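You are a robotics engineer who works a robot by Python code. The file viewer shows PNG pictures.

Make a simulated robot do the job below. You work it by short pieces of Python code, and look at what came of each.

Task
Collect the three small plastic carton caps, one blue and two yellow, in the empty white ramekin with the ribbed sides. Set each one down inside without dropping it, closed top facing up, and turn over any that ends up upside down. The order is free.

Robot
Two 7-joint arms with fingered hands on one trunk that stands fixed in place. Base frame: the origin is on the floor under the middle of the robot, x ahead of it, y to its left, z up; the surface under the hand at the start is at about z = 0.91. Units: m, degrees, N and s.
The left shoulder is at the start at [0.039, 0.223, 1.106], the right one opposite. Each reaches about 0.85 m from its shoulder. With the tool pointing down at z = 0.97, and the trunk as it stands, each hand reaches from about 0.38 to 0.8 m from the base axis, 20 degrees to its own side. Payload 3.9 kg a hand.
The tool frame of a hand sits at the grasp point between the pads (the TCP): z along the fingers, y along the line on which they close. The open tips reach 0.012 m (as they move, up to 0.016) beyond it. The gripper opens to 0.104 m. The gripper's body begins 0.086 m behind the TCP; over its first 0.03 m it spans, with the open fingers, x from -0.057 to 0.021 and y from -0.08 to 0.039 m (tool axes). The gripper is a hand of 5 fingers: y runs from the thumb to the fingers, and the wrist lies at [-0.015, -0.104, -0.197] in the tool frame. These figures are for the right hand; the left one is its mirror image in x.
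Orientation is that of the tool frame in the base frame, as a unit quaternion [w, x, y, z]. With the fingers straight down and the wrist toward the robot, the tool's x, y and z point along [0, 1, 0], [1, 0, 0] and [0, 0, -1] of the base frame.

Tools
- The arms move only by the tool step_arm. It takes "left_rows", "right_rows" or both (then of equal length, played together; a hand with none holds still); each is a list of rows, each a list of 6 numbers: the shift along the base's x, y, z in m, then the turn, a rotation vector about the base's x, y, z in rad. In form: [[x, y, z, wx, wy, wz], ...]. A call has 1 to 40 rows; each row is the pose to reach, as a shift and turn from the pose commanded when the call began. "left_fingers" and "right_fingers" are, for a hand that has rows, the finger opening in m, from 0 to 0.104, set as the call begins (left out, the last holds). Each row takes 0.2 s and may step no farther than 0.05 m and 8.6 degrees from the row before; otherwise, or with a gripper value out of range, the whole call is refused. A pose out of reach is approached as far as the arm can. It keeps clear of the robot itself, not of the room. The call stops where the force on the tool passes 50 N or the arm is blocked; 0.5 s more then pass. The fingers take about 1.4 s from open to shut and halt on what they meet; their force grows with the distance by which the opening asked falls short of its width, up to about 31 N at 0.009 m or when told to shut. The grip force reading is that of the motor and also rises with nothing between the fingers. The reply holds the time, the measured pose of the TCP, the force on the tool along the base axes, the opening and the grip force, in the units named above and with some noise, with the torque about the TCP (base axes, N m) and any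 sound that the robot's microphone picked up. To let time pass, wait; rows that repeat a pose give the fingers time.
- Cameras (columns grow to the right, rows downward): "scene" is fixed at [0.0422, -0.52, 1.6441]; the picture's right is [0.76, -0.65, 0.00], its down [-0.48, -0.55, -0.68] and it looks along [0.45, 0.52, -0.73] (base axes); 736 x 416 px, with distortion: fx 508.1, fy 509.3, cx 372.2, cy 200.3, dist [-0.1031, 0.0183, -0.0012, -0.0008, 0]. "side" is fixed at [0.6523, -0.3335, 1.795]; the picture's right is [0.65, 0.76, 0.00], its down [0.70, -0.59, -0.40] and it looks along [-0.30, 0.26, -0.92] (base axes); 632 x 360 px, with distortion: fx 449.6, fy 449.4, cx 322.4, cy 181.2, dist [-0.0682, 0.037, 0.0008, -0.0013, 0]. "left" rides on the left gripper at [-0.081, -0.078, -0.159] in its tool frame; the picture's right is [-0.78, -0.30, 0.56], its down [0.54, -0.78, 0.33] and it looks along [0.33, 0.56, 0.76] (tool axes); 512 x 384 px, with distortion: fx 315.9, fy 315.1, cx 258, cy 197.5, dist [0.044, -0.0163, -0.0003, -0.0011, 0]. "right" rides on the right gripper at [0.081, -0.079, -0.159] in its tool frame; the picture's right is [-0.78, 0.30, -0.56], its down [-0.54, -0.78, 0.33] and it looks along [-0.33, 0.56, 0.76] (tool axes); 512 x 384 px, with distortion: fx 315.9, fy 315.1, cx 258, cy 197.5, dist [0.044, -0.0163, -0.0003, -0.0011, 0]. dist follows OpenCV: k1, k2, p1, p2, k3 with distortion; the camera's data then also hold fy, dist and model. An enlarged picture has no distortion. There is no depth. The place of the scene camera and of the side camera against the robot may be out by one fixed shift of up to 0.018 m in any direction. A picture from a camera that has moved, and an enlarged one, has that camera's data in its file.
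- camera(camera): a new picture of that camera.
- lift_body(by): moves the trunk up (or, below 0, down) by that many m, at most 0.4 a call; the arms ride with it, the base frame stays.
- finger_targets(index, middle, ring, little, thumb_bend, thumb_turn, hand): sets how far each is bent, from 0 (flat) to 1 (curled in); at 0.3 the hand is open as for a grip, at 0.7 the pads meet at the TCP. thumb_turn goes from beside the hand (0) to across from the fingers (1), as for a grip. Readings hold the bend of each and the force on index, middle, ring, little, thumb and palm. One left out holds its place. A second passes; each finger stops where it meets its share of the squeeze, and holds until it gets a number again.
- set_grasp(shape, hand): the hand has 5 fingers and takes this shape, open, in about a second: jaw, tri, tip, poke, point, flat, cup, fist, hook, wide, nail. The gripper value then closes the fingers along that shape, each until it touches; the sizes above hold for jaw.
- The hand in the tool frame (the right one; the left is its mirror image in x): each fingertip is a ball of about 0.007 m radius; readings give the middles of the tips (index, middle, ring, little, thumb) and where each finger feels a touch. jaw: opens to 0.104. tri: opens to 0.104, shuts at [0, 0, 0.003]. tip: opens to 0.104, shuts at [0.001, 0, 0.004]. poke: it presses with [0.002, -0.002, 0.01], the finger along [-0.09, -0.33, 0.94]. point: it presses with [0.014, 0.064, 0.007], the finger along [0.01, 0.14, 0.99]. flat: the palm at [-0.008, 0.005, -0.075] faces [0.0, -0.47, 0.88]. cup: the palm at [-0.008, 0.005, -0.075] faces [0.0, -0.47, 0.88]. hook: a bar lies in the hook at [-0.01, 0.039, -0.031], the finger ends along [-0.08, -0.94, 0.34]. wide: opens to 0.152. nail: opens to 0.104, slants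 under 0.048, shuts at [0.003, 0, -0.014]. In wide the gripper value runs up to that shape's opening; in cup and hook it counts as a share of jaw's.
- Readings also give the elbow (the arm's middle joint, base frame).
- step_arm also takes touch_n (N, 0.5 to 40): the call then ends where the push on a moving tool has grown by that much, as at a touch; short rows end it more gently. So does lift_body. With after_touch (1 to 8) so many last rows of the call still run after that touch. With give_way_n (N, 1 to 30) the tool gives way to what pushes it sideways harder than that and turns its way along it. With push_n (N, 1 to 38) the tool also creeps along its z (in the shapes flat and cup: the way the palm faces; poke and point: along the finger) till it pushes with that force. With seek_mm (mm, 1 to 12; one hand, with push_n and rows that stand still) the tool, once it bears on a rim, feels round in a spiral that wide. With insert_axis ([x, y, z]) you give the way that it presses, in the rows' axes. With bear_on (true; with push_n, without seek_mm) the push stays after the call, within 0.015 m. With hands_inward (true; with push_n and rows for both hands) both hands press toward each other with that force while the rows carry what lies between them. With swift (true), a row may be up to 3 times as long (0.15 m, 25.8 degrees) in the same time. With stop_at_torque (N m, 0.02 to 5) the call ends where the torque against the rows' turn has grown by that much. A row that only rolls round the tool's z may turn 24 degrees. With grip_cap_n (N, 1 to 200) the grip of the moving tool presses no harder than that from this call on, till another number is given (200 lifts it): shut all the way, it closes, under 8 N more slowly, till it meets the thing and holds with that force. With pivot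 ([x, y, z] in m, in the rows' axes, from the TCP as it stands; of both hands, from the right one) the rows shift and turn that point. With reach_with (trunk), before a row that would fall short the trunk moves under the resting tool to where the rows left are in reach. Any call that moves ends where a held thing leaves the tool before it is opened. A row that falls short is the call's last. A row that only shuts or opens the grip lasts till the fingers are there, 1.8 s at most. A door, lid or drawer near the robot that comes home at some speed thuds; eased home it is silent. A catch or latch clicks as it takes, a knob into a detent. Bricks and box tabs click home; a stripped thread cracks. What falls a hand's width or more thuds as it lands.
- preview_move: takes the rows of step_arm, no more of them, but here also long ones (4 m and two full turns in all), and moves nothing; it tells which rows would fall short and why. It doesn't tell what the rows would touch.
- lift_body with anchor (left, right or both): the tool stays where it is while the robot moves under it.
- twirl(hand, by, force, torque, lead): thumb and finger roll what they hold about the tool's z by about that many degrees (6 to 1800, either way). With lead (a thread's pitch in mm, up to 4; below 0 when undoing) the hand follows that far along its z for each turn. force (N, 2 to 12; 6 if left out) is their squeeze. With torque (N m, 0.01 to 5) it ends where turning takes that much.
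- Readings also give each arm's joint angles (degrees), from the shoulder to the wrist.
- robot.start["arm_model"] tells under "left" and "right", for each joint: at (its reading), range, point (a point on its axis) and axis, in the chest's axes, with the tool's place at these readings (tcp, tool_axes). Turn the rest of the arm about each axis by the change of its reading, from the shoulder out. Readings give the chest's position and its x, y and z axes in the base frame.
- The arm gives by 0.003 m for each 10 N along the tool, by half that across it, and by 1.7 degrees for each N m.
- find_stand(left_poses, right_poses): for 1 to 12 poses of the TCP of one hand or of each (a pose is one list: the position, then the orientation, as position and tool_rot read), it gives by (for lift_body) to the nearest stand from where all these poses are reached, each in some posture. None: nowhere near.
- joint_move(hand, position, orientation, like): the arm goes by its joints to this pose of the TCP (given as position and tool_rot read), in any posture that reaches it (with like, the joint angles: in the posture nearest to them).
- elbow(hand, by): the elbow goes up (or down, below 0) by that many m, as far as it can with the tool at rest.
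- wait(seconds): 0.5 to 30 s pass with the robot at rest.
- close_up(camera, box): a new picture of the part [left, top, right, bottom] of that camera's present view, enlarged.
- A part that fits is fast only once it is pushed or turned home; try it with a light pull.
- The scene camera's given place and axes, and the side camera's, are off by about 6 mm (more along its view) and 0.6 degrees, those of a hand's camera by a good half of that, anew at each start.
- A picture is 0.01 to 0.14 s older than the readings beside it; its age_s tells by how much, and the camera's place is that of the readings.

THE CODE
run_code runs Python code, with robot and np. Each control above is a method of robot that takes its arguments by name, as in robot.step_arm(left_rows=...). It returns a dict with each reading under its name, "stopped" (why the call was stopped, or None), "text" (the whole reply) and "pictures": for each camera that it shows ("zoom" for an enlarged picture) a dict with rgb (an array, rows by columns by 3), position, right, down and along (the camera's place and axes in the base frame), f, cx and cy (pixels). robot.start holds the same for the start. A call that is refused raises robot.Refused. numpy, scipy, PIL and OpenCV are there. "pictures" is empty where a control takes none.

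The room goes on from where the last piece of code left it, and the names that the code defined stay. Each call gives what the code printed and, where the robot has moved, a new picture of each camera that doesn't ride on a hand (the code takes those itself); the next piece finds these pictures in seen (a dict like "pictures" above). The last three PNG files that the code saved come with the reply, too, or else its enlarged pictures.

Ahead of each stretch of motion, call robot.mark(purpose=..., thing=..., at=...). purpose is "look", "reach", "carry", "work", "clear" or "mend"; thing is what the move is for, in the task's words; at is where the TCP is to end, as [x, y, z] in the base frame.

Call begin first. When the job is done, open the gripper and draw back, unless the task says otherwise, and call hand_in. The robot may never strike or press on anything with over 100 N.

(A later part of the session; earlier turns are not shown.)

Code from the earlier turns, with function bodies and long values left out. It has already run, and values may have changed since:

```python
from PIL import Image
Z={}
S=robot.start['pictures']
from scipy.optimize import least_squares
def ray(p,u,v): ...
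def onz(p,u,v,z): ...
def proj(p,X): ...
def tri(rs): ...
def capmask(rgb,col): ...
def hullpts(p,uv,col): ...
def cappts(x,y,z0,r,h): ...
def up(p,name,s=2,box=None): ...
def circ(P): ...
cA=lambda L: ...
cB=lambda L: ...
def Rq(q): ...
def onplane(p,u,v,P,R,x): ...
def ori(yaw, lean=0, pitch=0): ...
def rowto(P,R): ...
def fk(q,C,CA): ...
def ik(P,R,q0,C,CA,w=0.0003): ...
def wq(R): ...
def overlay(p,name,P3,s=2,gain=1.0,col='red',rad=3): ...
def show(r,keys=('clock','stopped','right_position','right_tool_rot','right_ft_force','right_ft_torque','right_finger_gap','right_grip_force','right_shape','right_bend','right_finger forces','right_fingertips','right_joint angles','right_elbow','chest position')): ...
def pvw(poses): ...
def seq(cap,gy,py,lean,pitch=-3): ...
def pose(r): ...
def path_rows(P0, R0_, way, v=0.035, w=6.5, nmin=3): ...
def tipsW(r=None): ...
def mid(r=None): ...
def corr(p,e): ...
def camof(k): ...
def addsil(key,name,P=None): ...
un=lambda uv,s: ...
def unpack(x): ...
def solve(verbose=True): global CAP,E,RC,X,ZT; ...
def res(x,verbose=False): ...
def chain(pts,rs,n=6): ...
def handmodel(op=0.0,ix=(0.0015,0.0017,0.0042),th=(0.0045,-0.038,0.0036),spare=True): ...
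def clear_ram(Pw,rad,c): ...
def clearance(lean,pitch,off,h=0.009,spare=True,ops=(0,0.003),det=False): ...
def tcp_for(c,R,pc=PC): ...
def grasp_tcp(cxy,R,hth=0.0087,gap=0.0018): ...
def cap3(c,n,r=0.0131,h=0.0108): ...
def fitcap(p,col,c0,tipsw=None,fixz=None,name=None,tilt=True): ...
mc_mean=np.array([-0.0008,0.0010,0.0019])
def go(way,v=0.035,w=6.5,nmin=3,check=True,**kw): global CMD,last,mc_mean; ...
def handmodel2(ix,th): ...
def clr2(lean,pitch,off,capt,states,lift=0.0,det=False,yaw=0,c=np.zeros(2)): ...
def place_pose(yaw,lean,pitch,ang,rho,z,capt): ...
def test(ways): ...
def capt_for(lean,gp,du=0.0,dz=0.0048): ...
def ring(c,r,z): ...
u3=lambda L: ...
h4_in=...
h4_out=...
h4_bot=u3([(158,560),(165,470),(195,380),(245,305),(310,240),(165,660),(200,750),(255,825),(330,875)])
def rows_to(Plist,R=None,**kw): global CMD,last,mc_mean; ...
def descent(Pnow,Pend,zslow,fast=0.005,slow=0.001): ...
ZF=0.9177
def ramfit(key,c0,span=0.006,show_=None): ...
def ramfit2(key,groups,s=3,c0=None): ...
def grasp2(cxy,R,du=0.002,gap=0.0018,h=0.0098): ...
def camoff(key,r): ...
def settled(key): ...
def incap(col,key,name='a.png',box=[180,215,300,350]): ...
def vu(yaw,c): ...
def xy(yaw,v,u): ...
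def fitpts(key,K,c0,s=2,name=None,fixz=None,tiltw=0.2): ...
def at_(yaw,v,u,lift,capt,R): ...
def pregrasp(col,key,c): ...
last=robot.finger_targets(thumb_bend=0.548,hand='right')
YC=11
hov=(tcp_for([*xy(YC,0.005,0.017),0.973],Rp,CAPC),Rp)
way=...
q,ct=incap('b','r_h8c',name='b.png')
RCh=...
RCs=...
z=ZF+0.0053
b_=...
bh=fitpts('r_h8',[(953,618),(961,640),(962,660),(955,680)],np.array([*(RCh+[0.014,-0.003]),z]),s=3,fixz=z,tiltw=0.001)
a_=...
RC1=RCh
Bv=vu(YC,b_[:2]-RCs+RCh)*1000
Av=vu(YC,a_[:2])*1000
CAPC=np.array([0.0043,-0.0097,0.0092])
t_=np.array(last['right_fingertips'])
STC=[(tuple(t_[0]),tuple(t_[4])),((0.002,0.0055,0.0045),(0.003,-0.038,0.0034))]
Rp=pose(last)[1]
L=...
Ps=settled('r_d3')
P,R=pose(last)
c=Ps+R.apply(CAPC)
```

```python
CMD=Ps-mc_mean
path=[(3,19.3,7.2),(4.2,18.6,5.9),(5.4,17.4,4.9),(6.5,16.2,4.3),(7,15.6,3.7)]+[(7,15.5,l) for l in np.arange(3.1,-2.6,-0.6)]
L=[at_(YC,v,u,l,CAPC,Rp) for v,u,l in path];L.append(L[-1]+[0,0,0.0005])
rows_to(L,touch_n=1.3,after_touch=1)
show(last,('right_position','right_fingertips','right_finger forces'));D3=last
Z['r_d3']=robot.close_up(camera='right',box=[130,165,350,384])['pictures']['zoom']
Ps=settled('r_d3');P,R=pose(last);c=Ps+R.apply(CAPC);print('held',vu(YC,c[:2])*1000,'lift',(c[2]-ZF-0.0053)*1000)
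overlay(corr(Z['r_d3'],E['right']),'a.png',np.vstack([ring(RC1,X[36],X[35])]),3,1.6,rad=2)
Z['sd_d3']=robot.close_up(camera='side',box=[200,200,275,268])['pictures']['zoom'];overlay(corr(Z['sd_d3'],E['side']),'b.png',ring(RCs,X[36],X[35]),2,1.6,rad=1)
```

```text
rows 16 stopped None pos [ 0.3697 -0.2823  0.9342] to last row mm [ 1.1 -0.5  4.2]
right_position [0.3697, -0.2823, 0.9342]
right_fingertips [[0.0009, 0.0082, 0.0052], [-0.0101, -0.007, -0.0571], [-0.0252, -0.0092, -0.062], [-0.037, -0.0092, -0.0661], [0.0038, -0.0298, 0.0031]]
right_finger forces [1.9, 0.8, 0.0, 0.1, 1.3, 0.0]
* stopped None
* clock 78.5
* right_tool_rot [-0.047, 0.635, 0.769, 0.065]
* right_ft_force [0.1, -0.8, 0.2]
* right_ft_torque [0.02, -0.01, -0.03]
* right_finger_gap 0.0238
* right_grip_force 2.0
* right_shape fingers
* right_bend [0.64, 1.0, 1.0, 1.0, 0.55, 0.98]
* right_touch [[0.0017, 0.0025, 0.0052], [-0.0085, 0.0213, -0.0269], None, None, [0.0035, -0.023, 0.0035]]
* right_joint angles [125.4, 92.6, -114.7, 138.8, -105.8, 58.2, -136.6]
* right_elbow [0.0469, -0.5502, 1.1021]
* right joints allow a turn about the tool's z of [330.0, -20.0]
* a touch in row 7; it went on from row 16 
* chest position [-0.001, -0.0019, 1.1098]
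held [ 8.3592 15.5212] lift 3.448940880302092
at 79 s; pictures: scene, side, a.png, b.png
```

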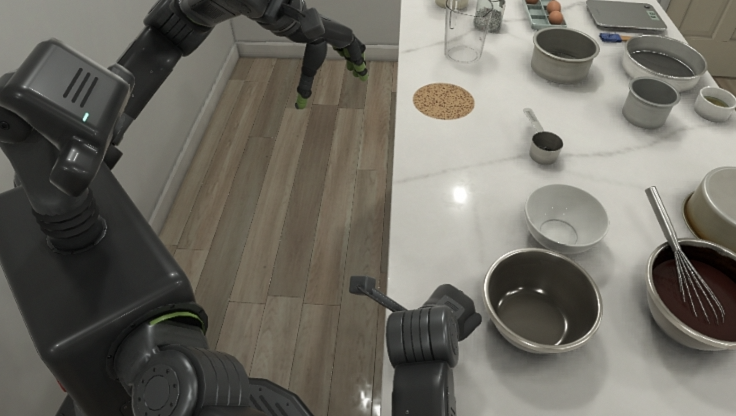

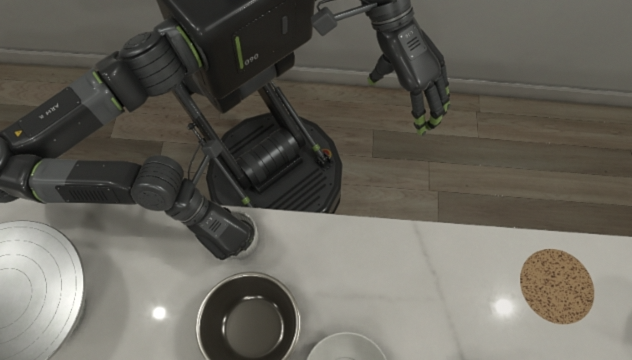

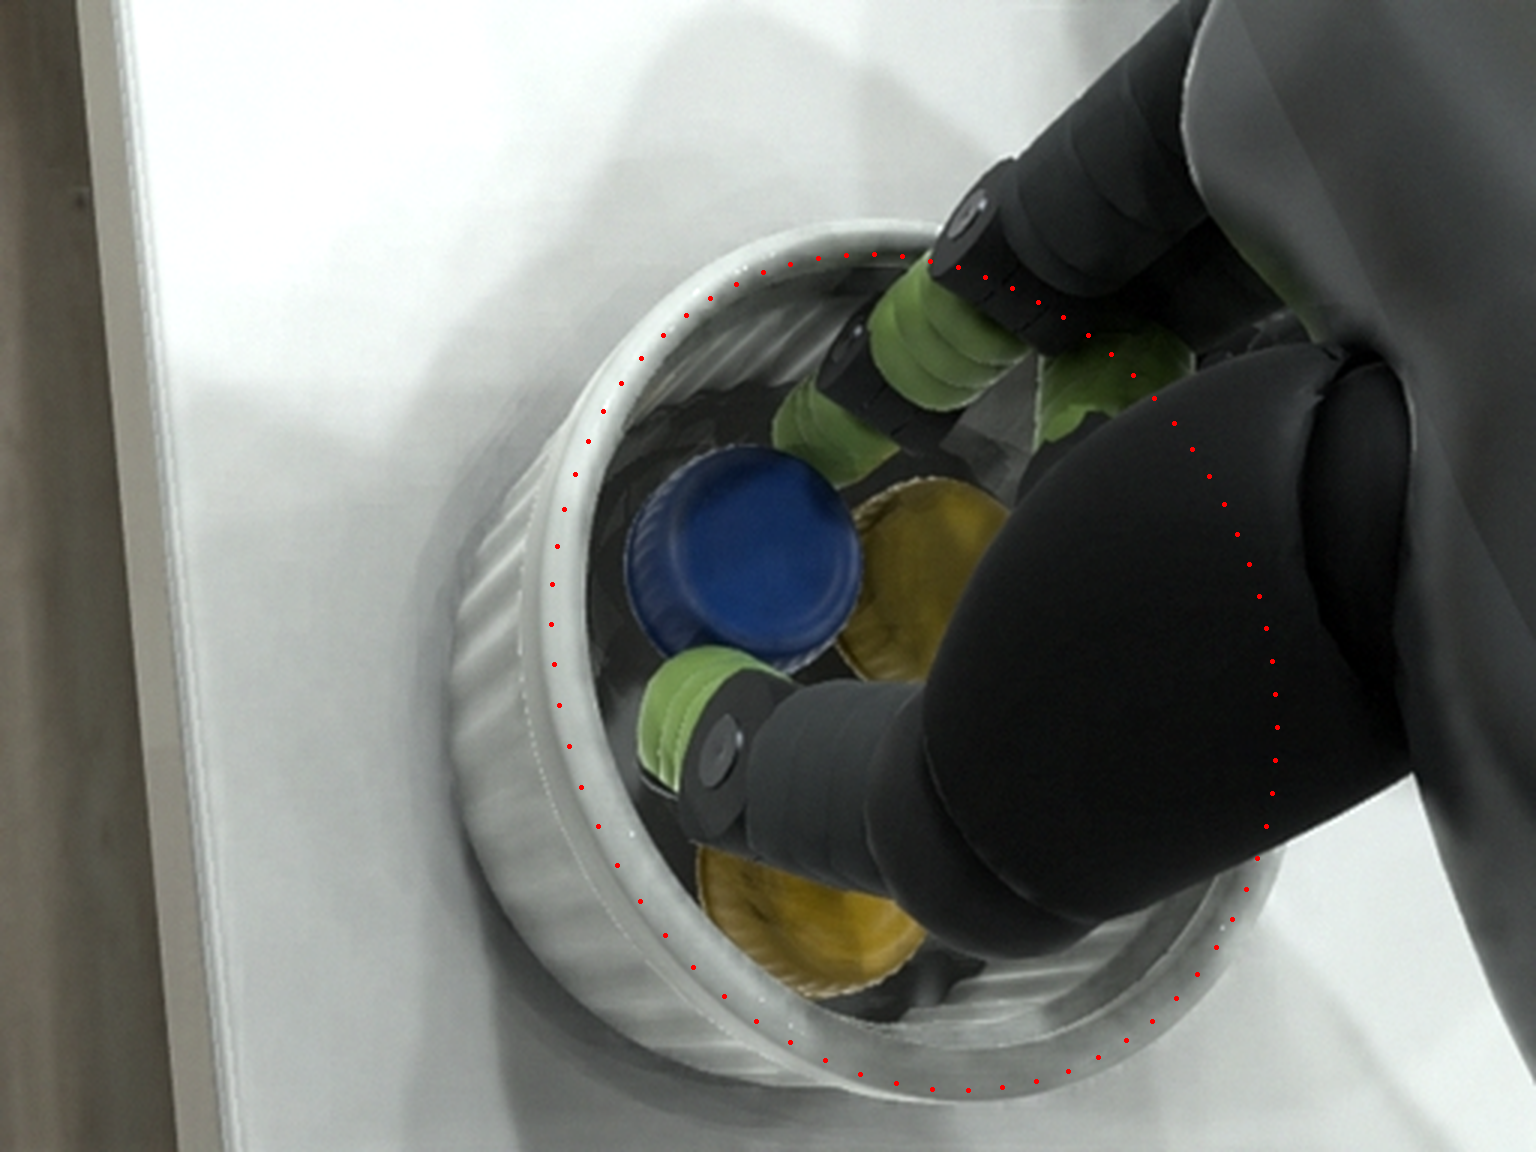

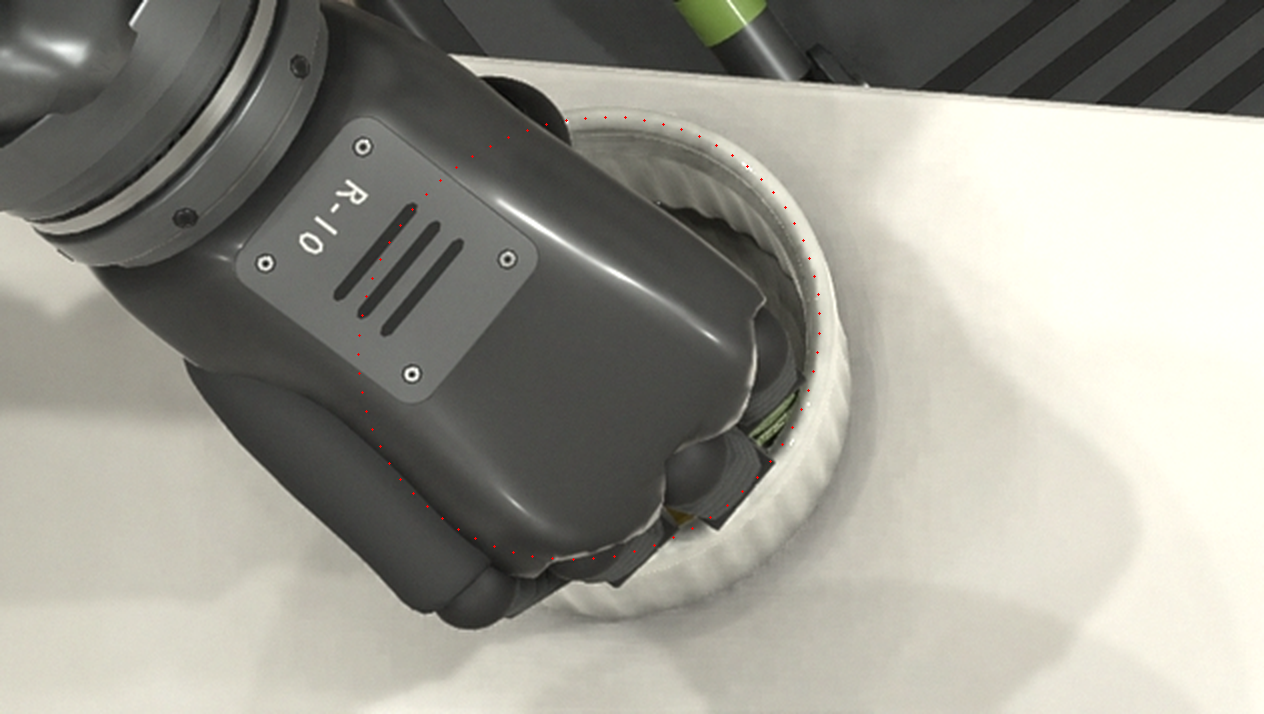

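```python
def ramfit3(key,groups,s=3,c0=None):
    p=corr(Z[key],E[camof(key)]);zt,cr,ch,rx,ry,zr,Rr,tr,zf,Rf,Rb=X[30:41]
    def f(c):
        e=[]
        for kind,L in groups.items():
            for uv in L:
                uv=un(uv,s);z={'in':zr,'out':zr,'fl':zf,'bot':zt+0.0015}[kind]+c[2];W=onz(p,*uv,z);dv=W[:2]-c[:2];rr=np.linalg.norm(dv)
                if kind in('in','out'):
                    o,d=ray(p,*uv);k=np.sqrt(1+((d[:2]@dv/rr)/d[2])**2);e.append((rr-(Rr+(tr*k if kind=='out' else -tr*k)))/k)
                else: e.append(rr-(Rf if kind=='fl' else Rb))
        return np.array(e)*1000
    r=least_squares(f,[*c0,0.0001],x_scale=0.001);print(key,'rms',r.fun.std().round(2),'centre',r.x[:2],'z bias mm',round(r.x[2]*1000,1));return r.x
G3={'in':[(585,590),(595,490),(628,400),(688,325),(765,272),(855,251),(920,255),(595,700),(635,810),(705,905),(795,985),(890,1030),(990,1046),(1090,1025),(1170,965),(1215,885)],
 'out':[(865,217),(775,229),(695,268),(625,335),(935,224),(975,1104),(1080,1085),(1180,1030),(1250,950),(1283,860)],
 'bot':[(450,700),(458,600),(457,790),(497,895),(572,992),(672,1060),(765,1085)]}
r3=ramfit3('r_d3',G3,c0=RC1)
ramfit3('r_d2',{'in':[(572,580),(580,480),(612,390),(670,315),(750,262),(840,241),(920,245),(582,690),(620,800),(690,895),(780,975),(880,1018),(980,1030),(1080,1005),(1160,950)],
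 'out':[(850,208),(760,220),(680,260),(610,325),(930,216),(960,1087),(1070,1068),(1170,1015),(1240,935),(1275,855)],
 'bot':[(438,690),(448,590),(445,780),(485,885),(560,980),(660,1048),(750,1072)]},c0=RC1)
ramfit3('r_h4',{'in':[((u+.5)*3-.5,(v+.5)*3-.5) for u,v in h4_in],'out':[((u+.5)*3-.5,(v+.5)*3-.5) for u,v in h4_out],'bot':[((u+.5)*3-.5,(v+.5)*3-.5) for u,v in h4_bot]},c0=RC)
RC1=r3[:2];print('held',vu(YC,c[:2])*1000)
for nm,pt in [('knuckle',[-0.0085,0.0213,-0.0269]),('thumb nail',np.array(last['right_fingertips'][4])+[-0.004,-0.004,0.0087]),('index tip',last['right_fingertips'][0])]:
    W=R.apply(pt)+Ps;print(nm,'r',np.linalg.norm(W[:2]-RC1),'z',W[2])
```

```text
r_d3 rms 0.41 centre [ 0.3551 -0.2934] z bias mm 2.6
r_d2 rms 0.4 centre [ 0.3552 -0.295 ] z bias mm 1.9
r_h4 rms 0.54 centre [ 0.3547 -0.2953] z bias mm 0.0
held [ 7.4659 14.5661]
knuckle r 0.03719300143162124 z 0.9613524057461389
thumb nail r 0.01963411472820027 z 0.9222165527162294
index tip r 0.027295614171447193 z 0.9305918926694771
at 79 s; pictures: none, as the robot has not moved
```

```python
robot.mark(purpose='clear',thing='blue carton cap',at=[0.40,-0.25,1.06])
last=robot.finger_targets(thumb_bend=0.485,hand='right')
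show(last,('right_position','right_fingertips','right_finger forces'))
Z['r_d3b']=robot.close_up(camera='right',box=[130,165,350,384])['pictures']['zoom'];overlay(Z['r_d3b'],'a.png',[],3,1.7)
```

```text
right_position [0.3694, -0.2828, 0.9359]
right_fingertips [[0.0019, 0.0043, 0.0033], [-0.0101, -0.007, -0.0571], [-0.0252, -0.0092, -0.062], [-0.037, -0.0092, -0.0661], [0.0028, -0.0376, 0.0026]]
right_finger forces [0.1, 0.0, 0.0, 0.0, 0.0, 0.0]
* stopped None
* clock 79.6
* right_tool_rot [-0.047, 0.635, 0.769, 0.065]
* right_ft_force [0.3, -0.2, 0.5]
* right_mean force [-0.14, -0.17, 0.21]
* right_ft_torque [0.03, -0.03, 0.01]
* right_finger_gap 0.0278
* right_grip_force 0.0
* right_shape fingers
* right_bend [0.67, 1.0, 1.0, 1.0, 0.55, 0.98]
* right_joint angles [125.5, 92.6, -114.5, 138.7, -105.5, 58.4, -136.8]
* right_elbow [0.0469, -0.5502, 1.1021]
* chest position [-0.0009, -0.0019, 1.1098]
at 80 s; pictures: scene, side, a.png
```

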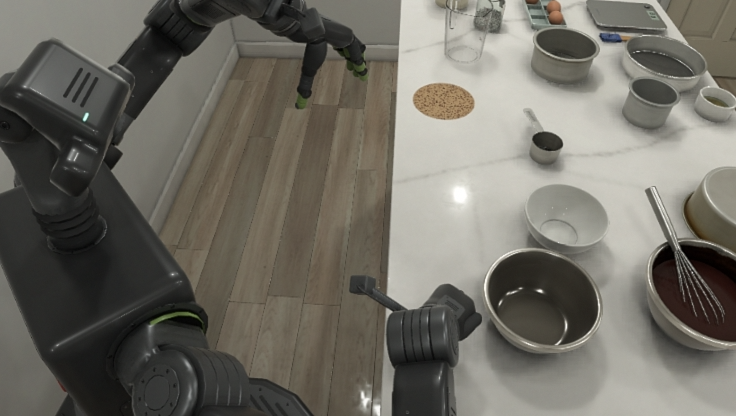

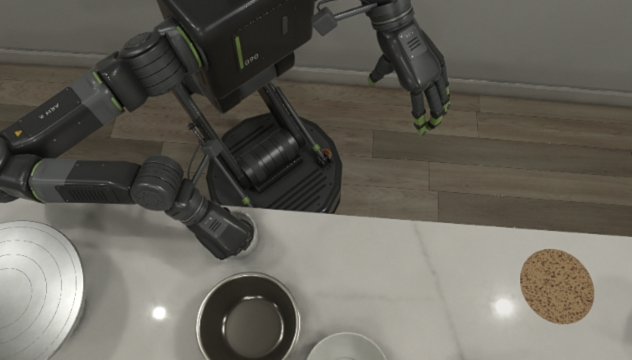

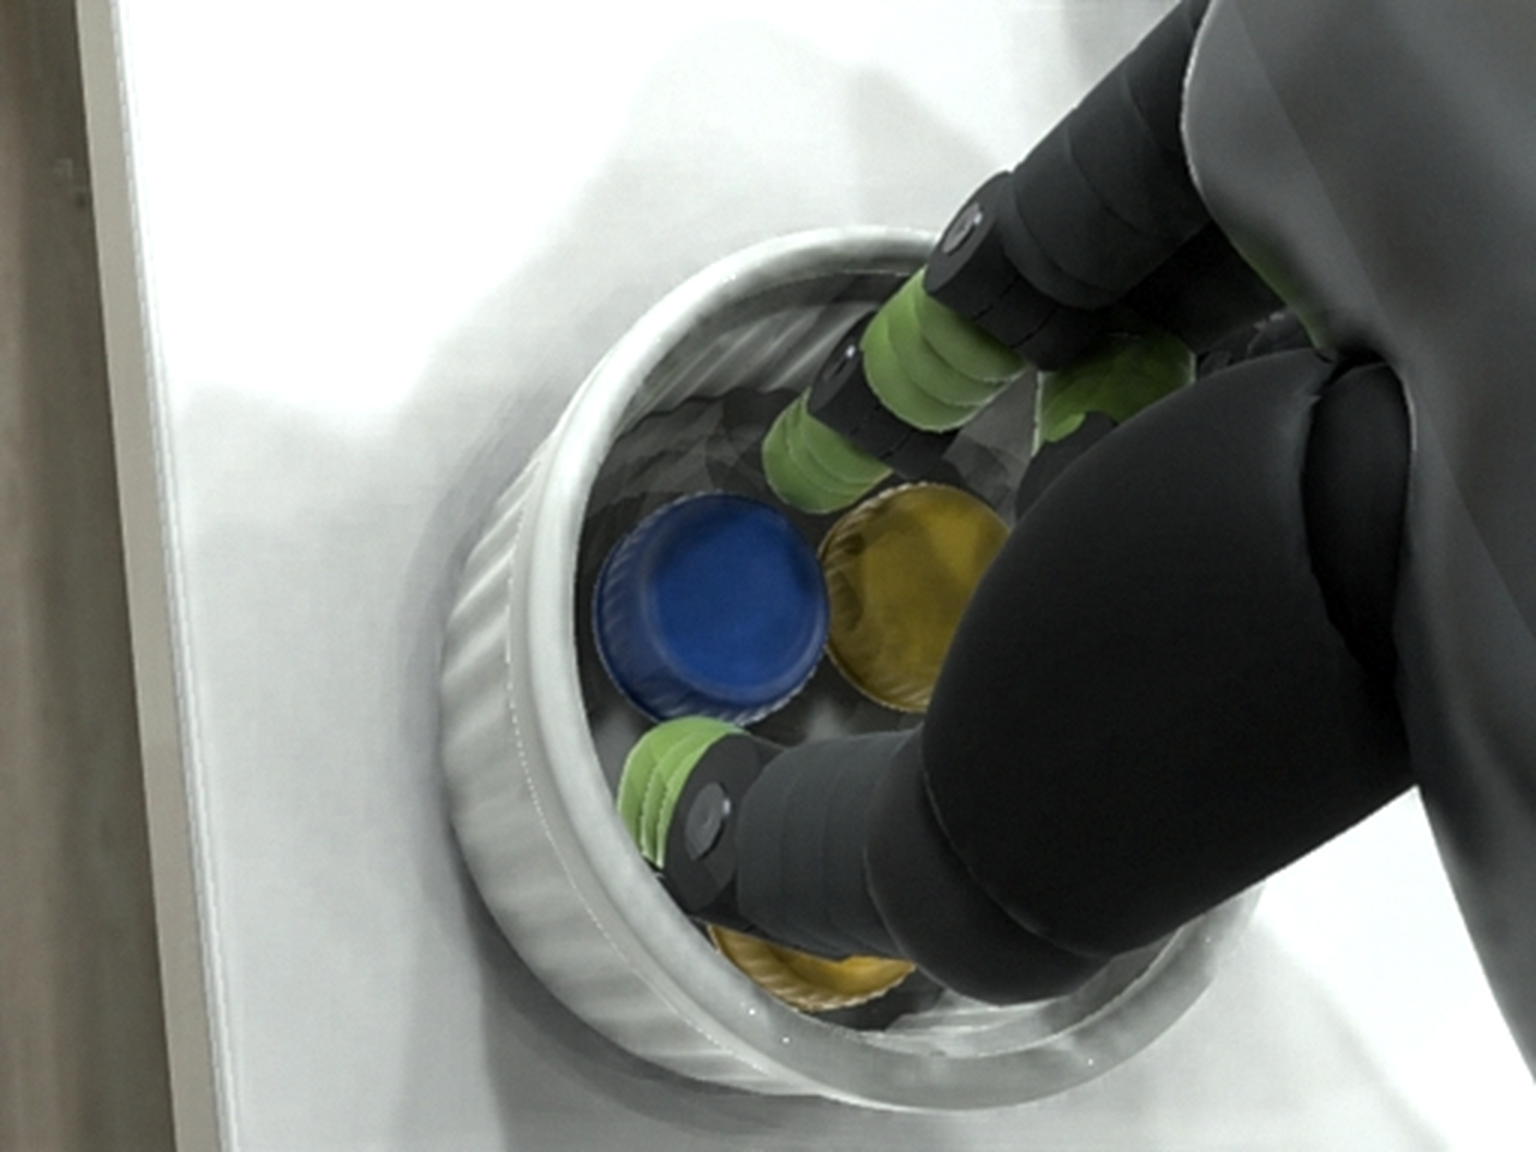

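```python
P,R=pose(last);Ps=settled('r_d3b');CMD=Ps-mc_mean
robot.mark(purpose='clear',thing='blue carton cap',at=[0.42,-0.195,1.075])
P0=CMD+mc_mean
up_=[P0+[0,0,dz] for dz in [0.003,0.009,0.018,0.031,0.048]]
rest=path_rows(up_[-1],R,[(P0+[0.012,0.02,0.09],R),(np.array([0.42,-0.195,1.075]),ori(5,0,0))],v=0.035,w=5)
rows=[[*map(float,p-P0),0,0,0] for p in up_]+[[*map(float,np.array(x[:3])+up_[-1]-P0),*x[3:]] for x in rest]
t=robot.preview_move(right_rows=rows)['text'];print(t[:200])
if t.startswith('every row'):
    last=robot.step_arm(right_rows=rows);show(last,('stopped','right_position','right_finger forces'))
    if last['stopped'] is None:
        last=robot.set_grasp(shape='jaw',hand='right');print(last['right_finger_gap'],last['right_shape'])
Z['sd_f']=robot.close_up(camera='side',box=[200,200,275,268])['pictures']['zoom'];overlay(Z['sd_f'],'a.png',[],2,1.3)
Z['sc_f']=robot.close_up(camera='scene',box=[390,300,470,380])['pictures']['zoom'];overlay(Z['sc_f'],'b.png',[],2,1.3)
up(robot.camera(camera='right')['pictures']['right'],'c.png',2)
```

```text
every row is in reach
right fingertips at the last pose, as now bent (base frame): [[0.427, -0.191, 1.07], [0.416, -0.204, 1.131], [0.415, -0.22, 1.136], [0.416, -0.232, 1.141], [0.384, -0.194, 1.071]
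stopped None
right_position [0.4204, -0.1943, 1.0748]
right_finger forces [0.1, 0.0, 0.1, 0.1, 0.1, 0.1]
* clock 82.5
* right_tool_rot [-0.002, 0.673, 0.739, 0.0]
* right_ft_force [-0.2, 0.7, -0.6]
* right_ft_torque [-0.01, 0.01, -0.01]
* right_finger_gap 0.0275
* right_grip_force 0.1
* right_shape fingers
* right_bend [0.67, 1.0, 1.0, 1.0, 0.5, 0.99]
* right_fingertips [[0.0018, 0.0048, 0.0047], [-0.0101, -0.007, -0.0571], [-0.0252, -0.0092, -0.062], [-0.037, -0.0092, -0.0661], [0.0032, -0.0373, 0.0041]]
* right_joint angles [137.0, 57.4, -102.7, 125.4, -91.8, 78.3, -116.4]
* right_elbow [0.184, -0.4866, 1.2327]
* right joints allow a turn about the tool's z of [310.0, -40.0]
* chest position [-0.0003, -0.0008, 1.1118]
0.1018 jaw
at 83 s; pictures: scene, side, a.png, b.png, c.png
```

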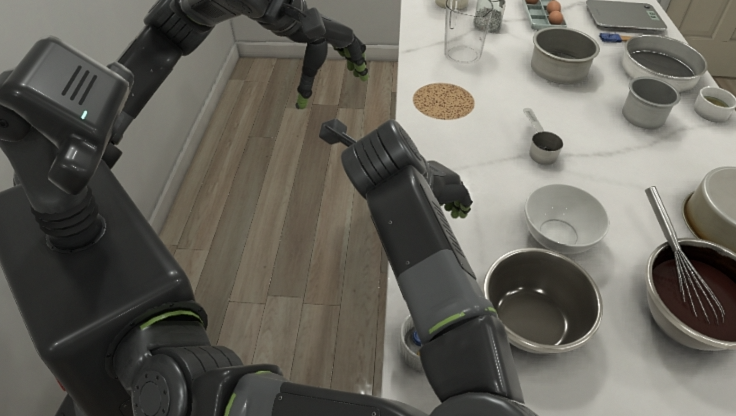

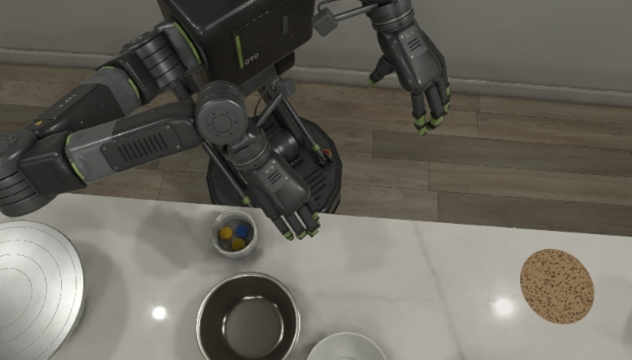

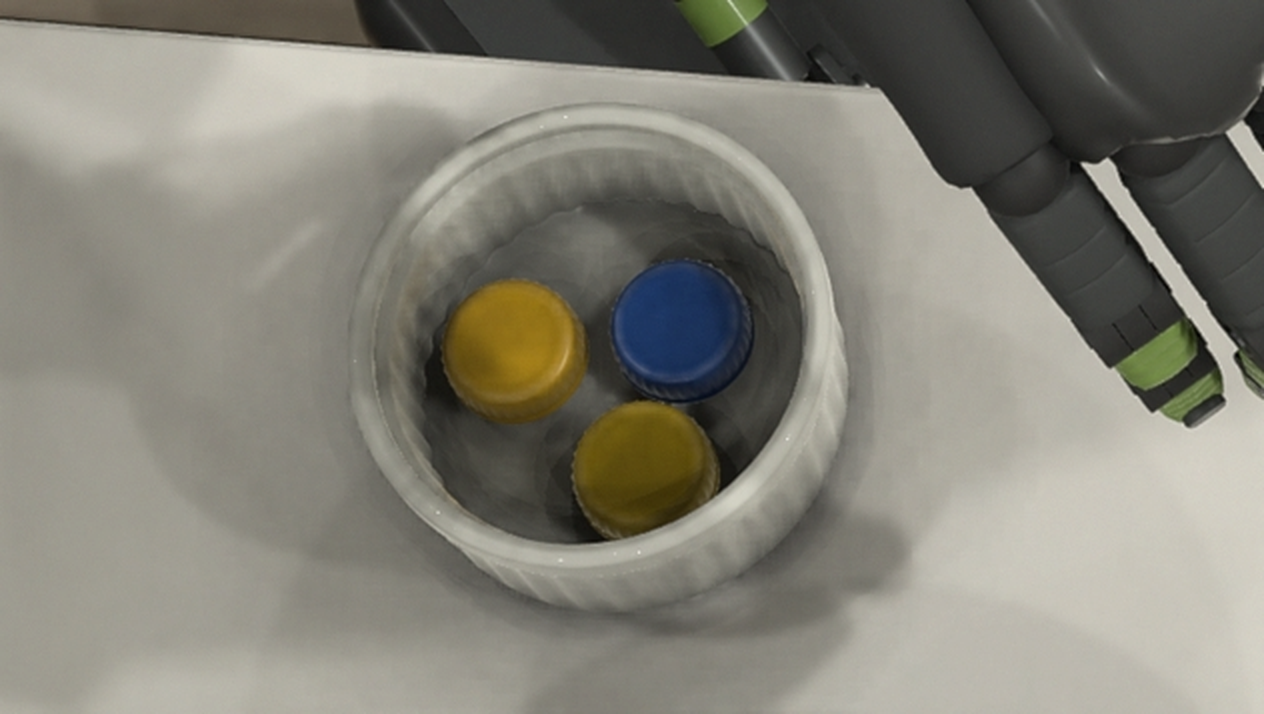

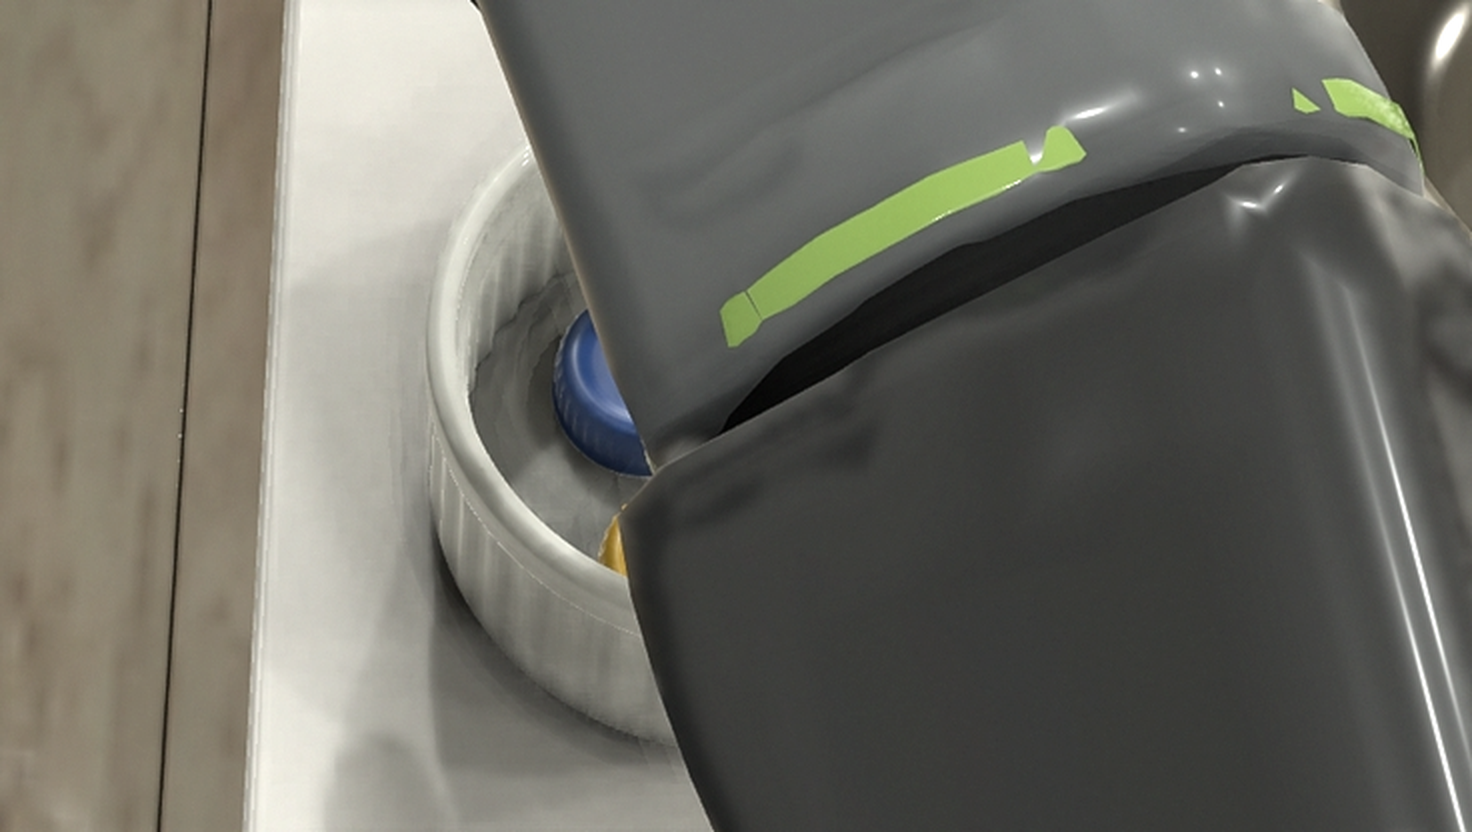

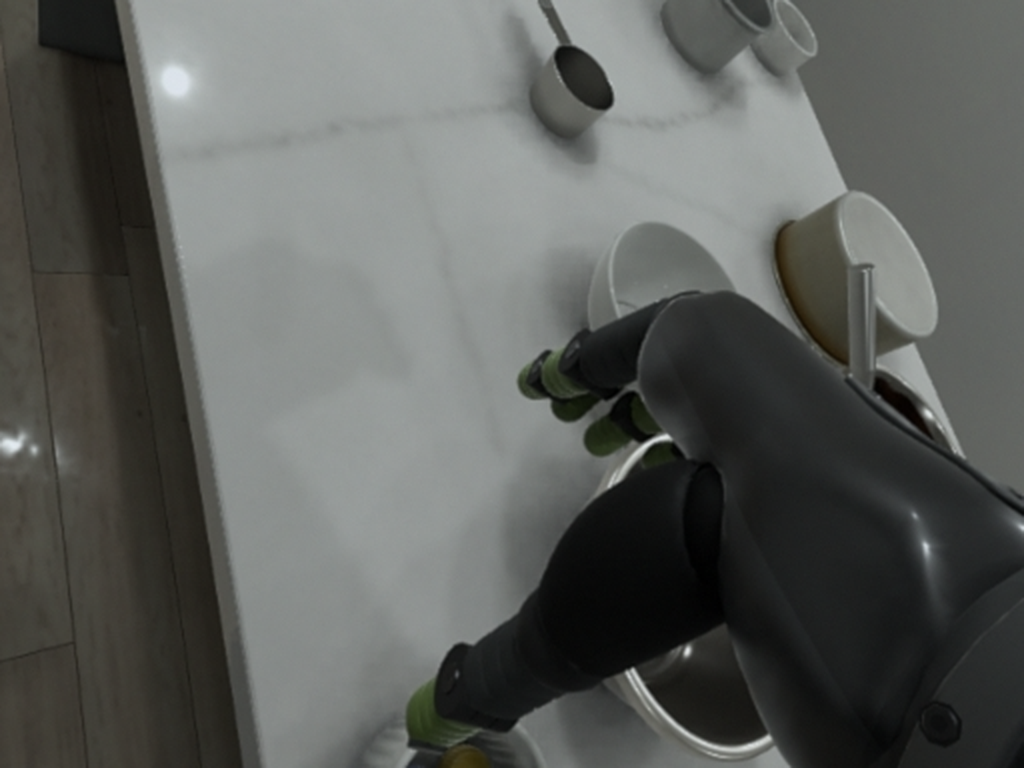

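```python
for cam in ['scene','side']:
    now=robot.camera(camera=cam)['pictures'][cam]['rgb'].astype(float);st_=S[cam]['rgb'].astype(float)
    g0=st_.mean(2);g1=now.mean(2)*g0.mean()/now.mean()
    Image.fromarray(np.clip(np.stack([g0,g1,g1],2),0,255).astype(np.uint8)).resize((g0.shape[1]*2,g0.shape[0]*2),Image.LANCZOS).save(cam+'_cmp.png')
ramfit2('sd_f',{'out':[(600,103),(700,122),(770,168),(815,235),(833,305),(500,122),(415,188),(362,275),(349,350),(365,440),(420,515)]},s=2,c0=RC)
```

```text
rms 0.3 shift from start [-1.3  0.7]
at 83 s; pictures: scene_cmp.png, side_cmp.png
```

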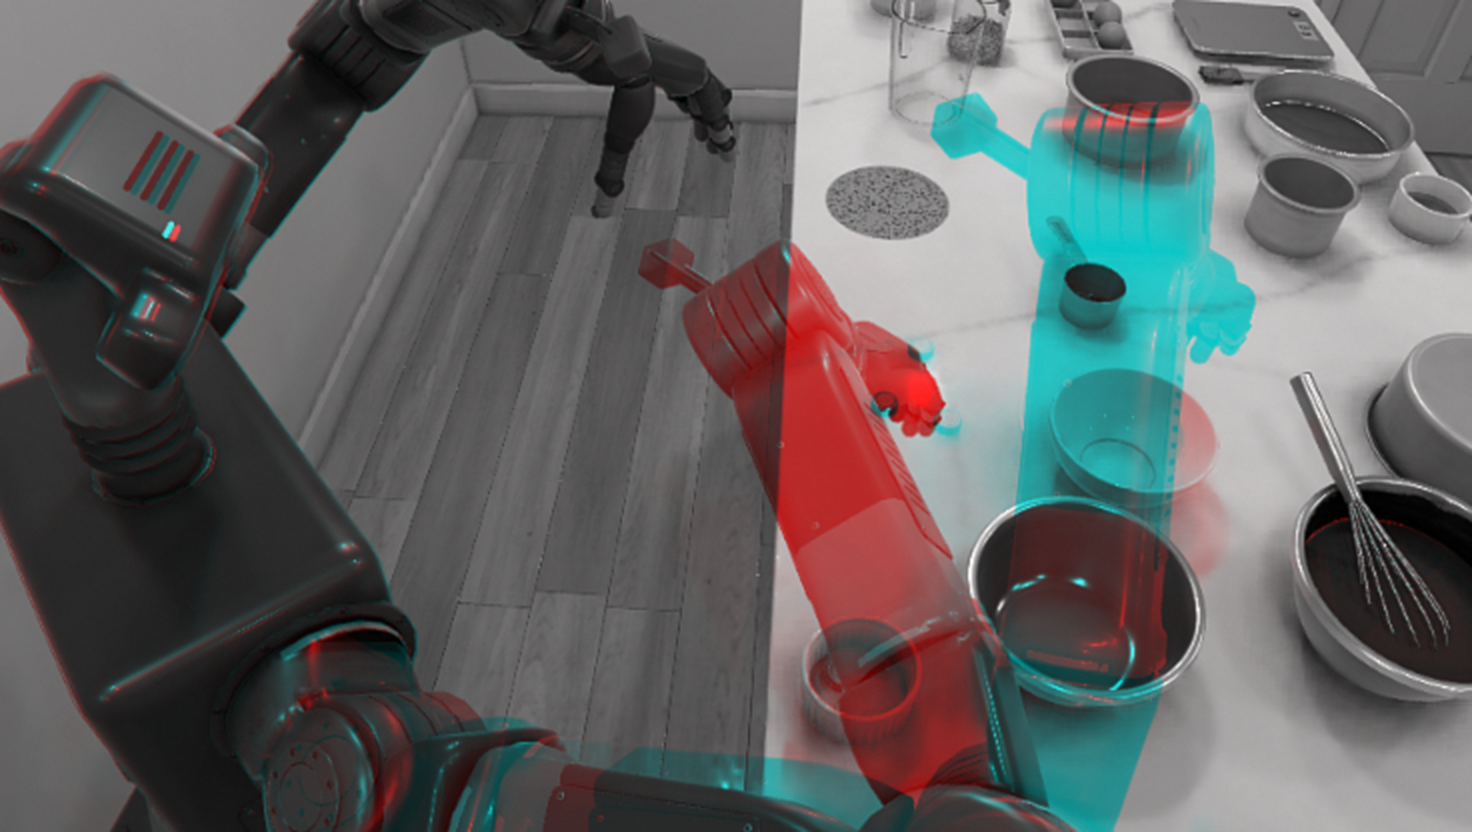

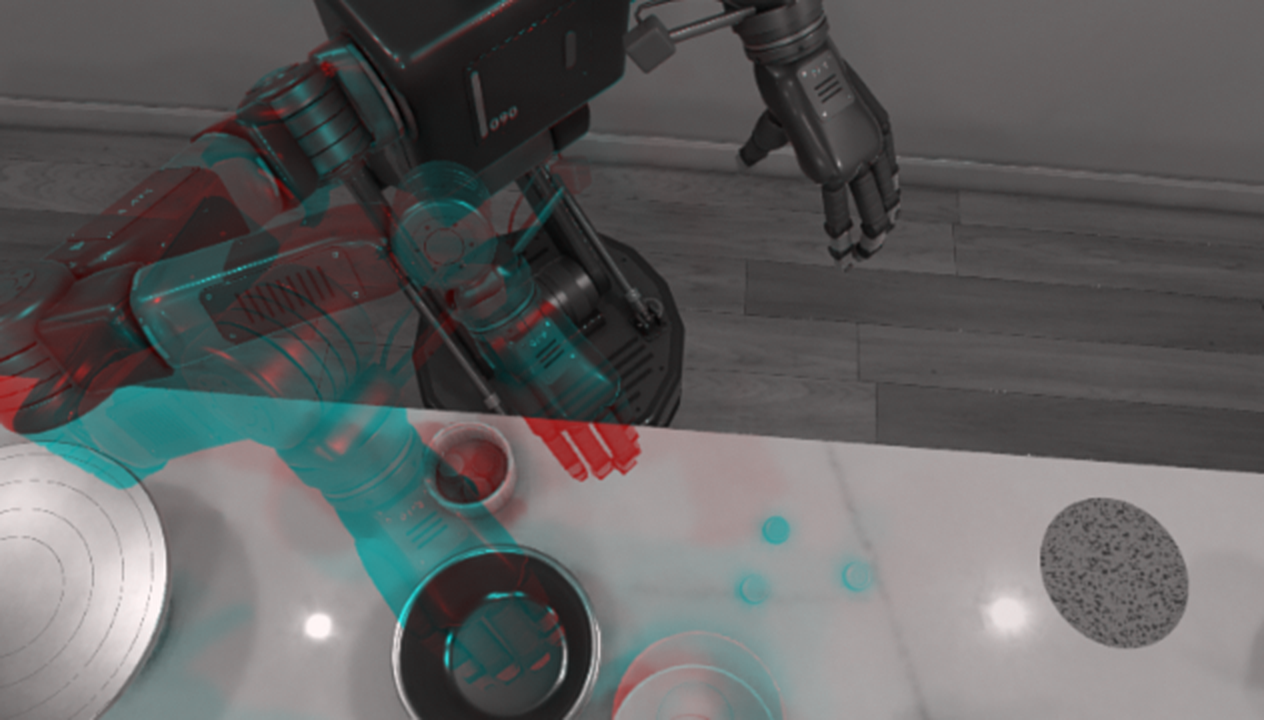

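Request:
hand_in()

```text
Handed in.
```

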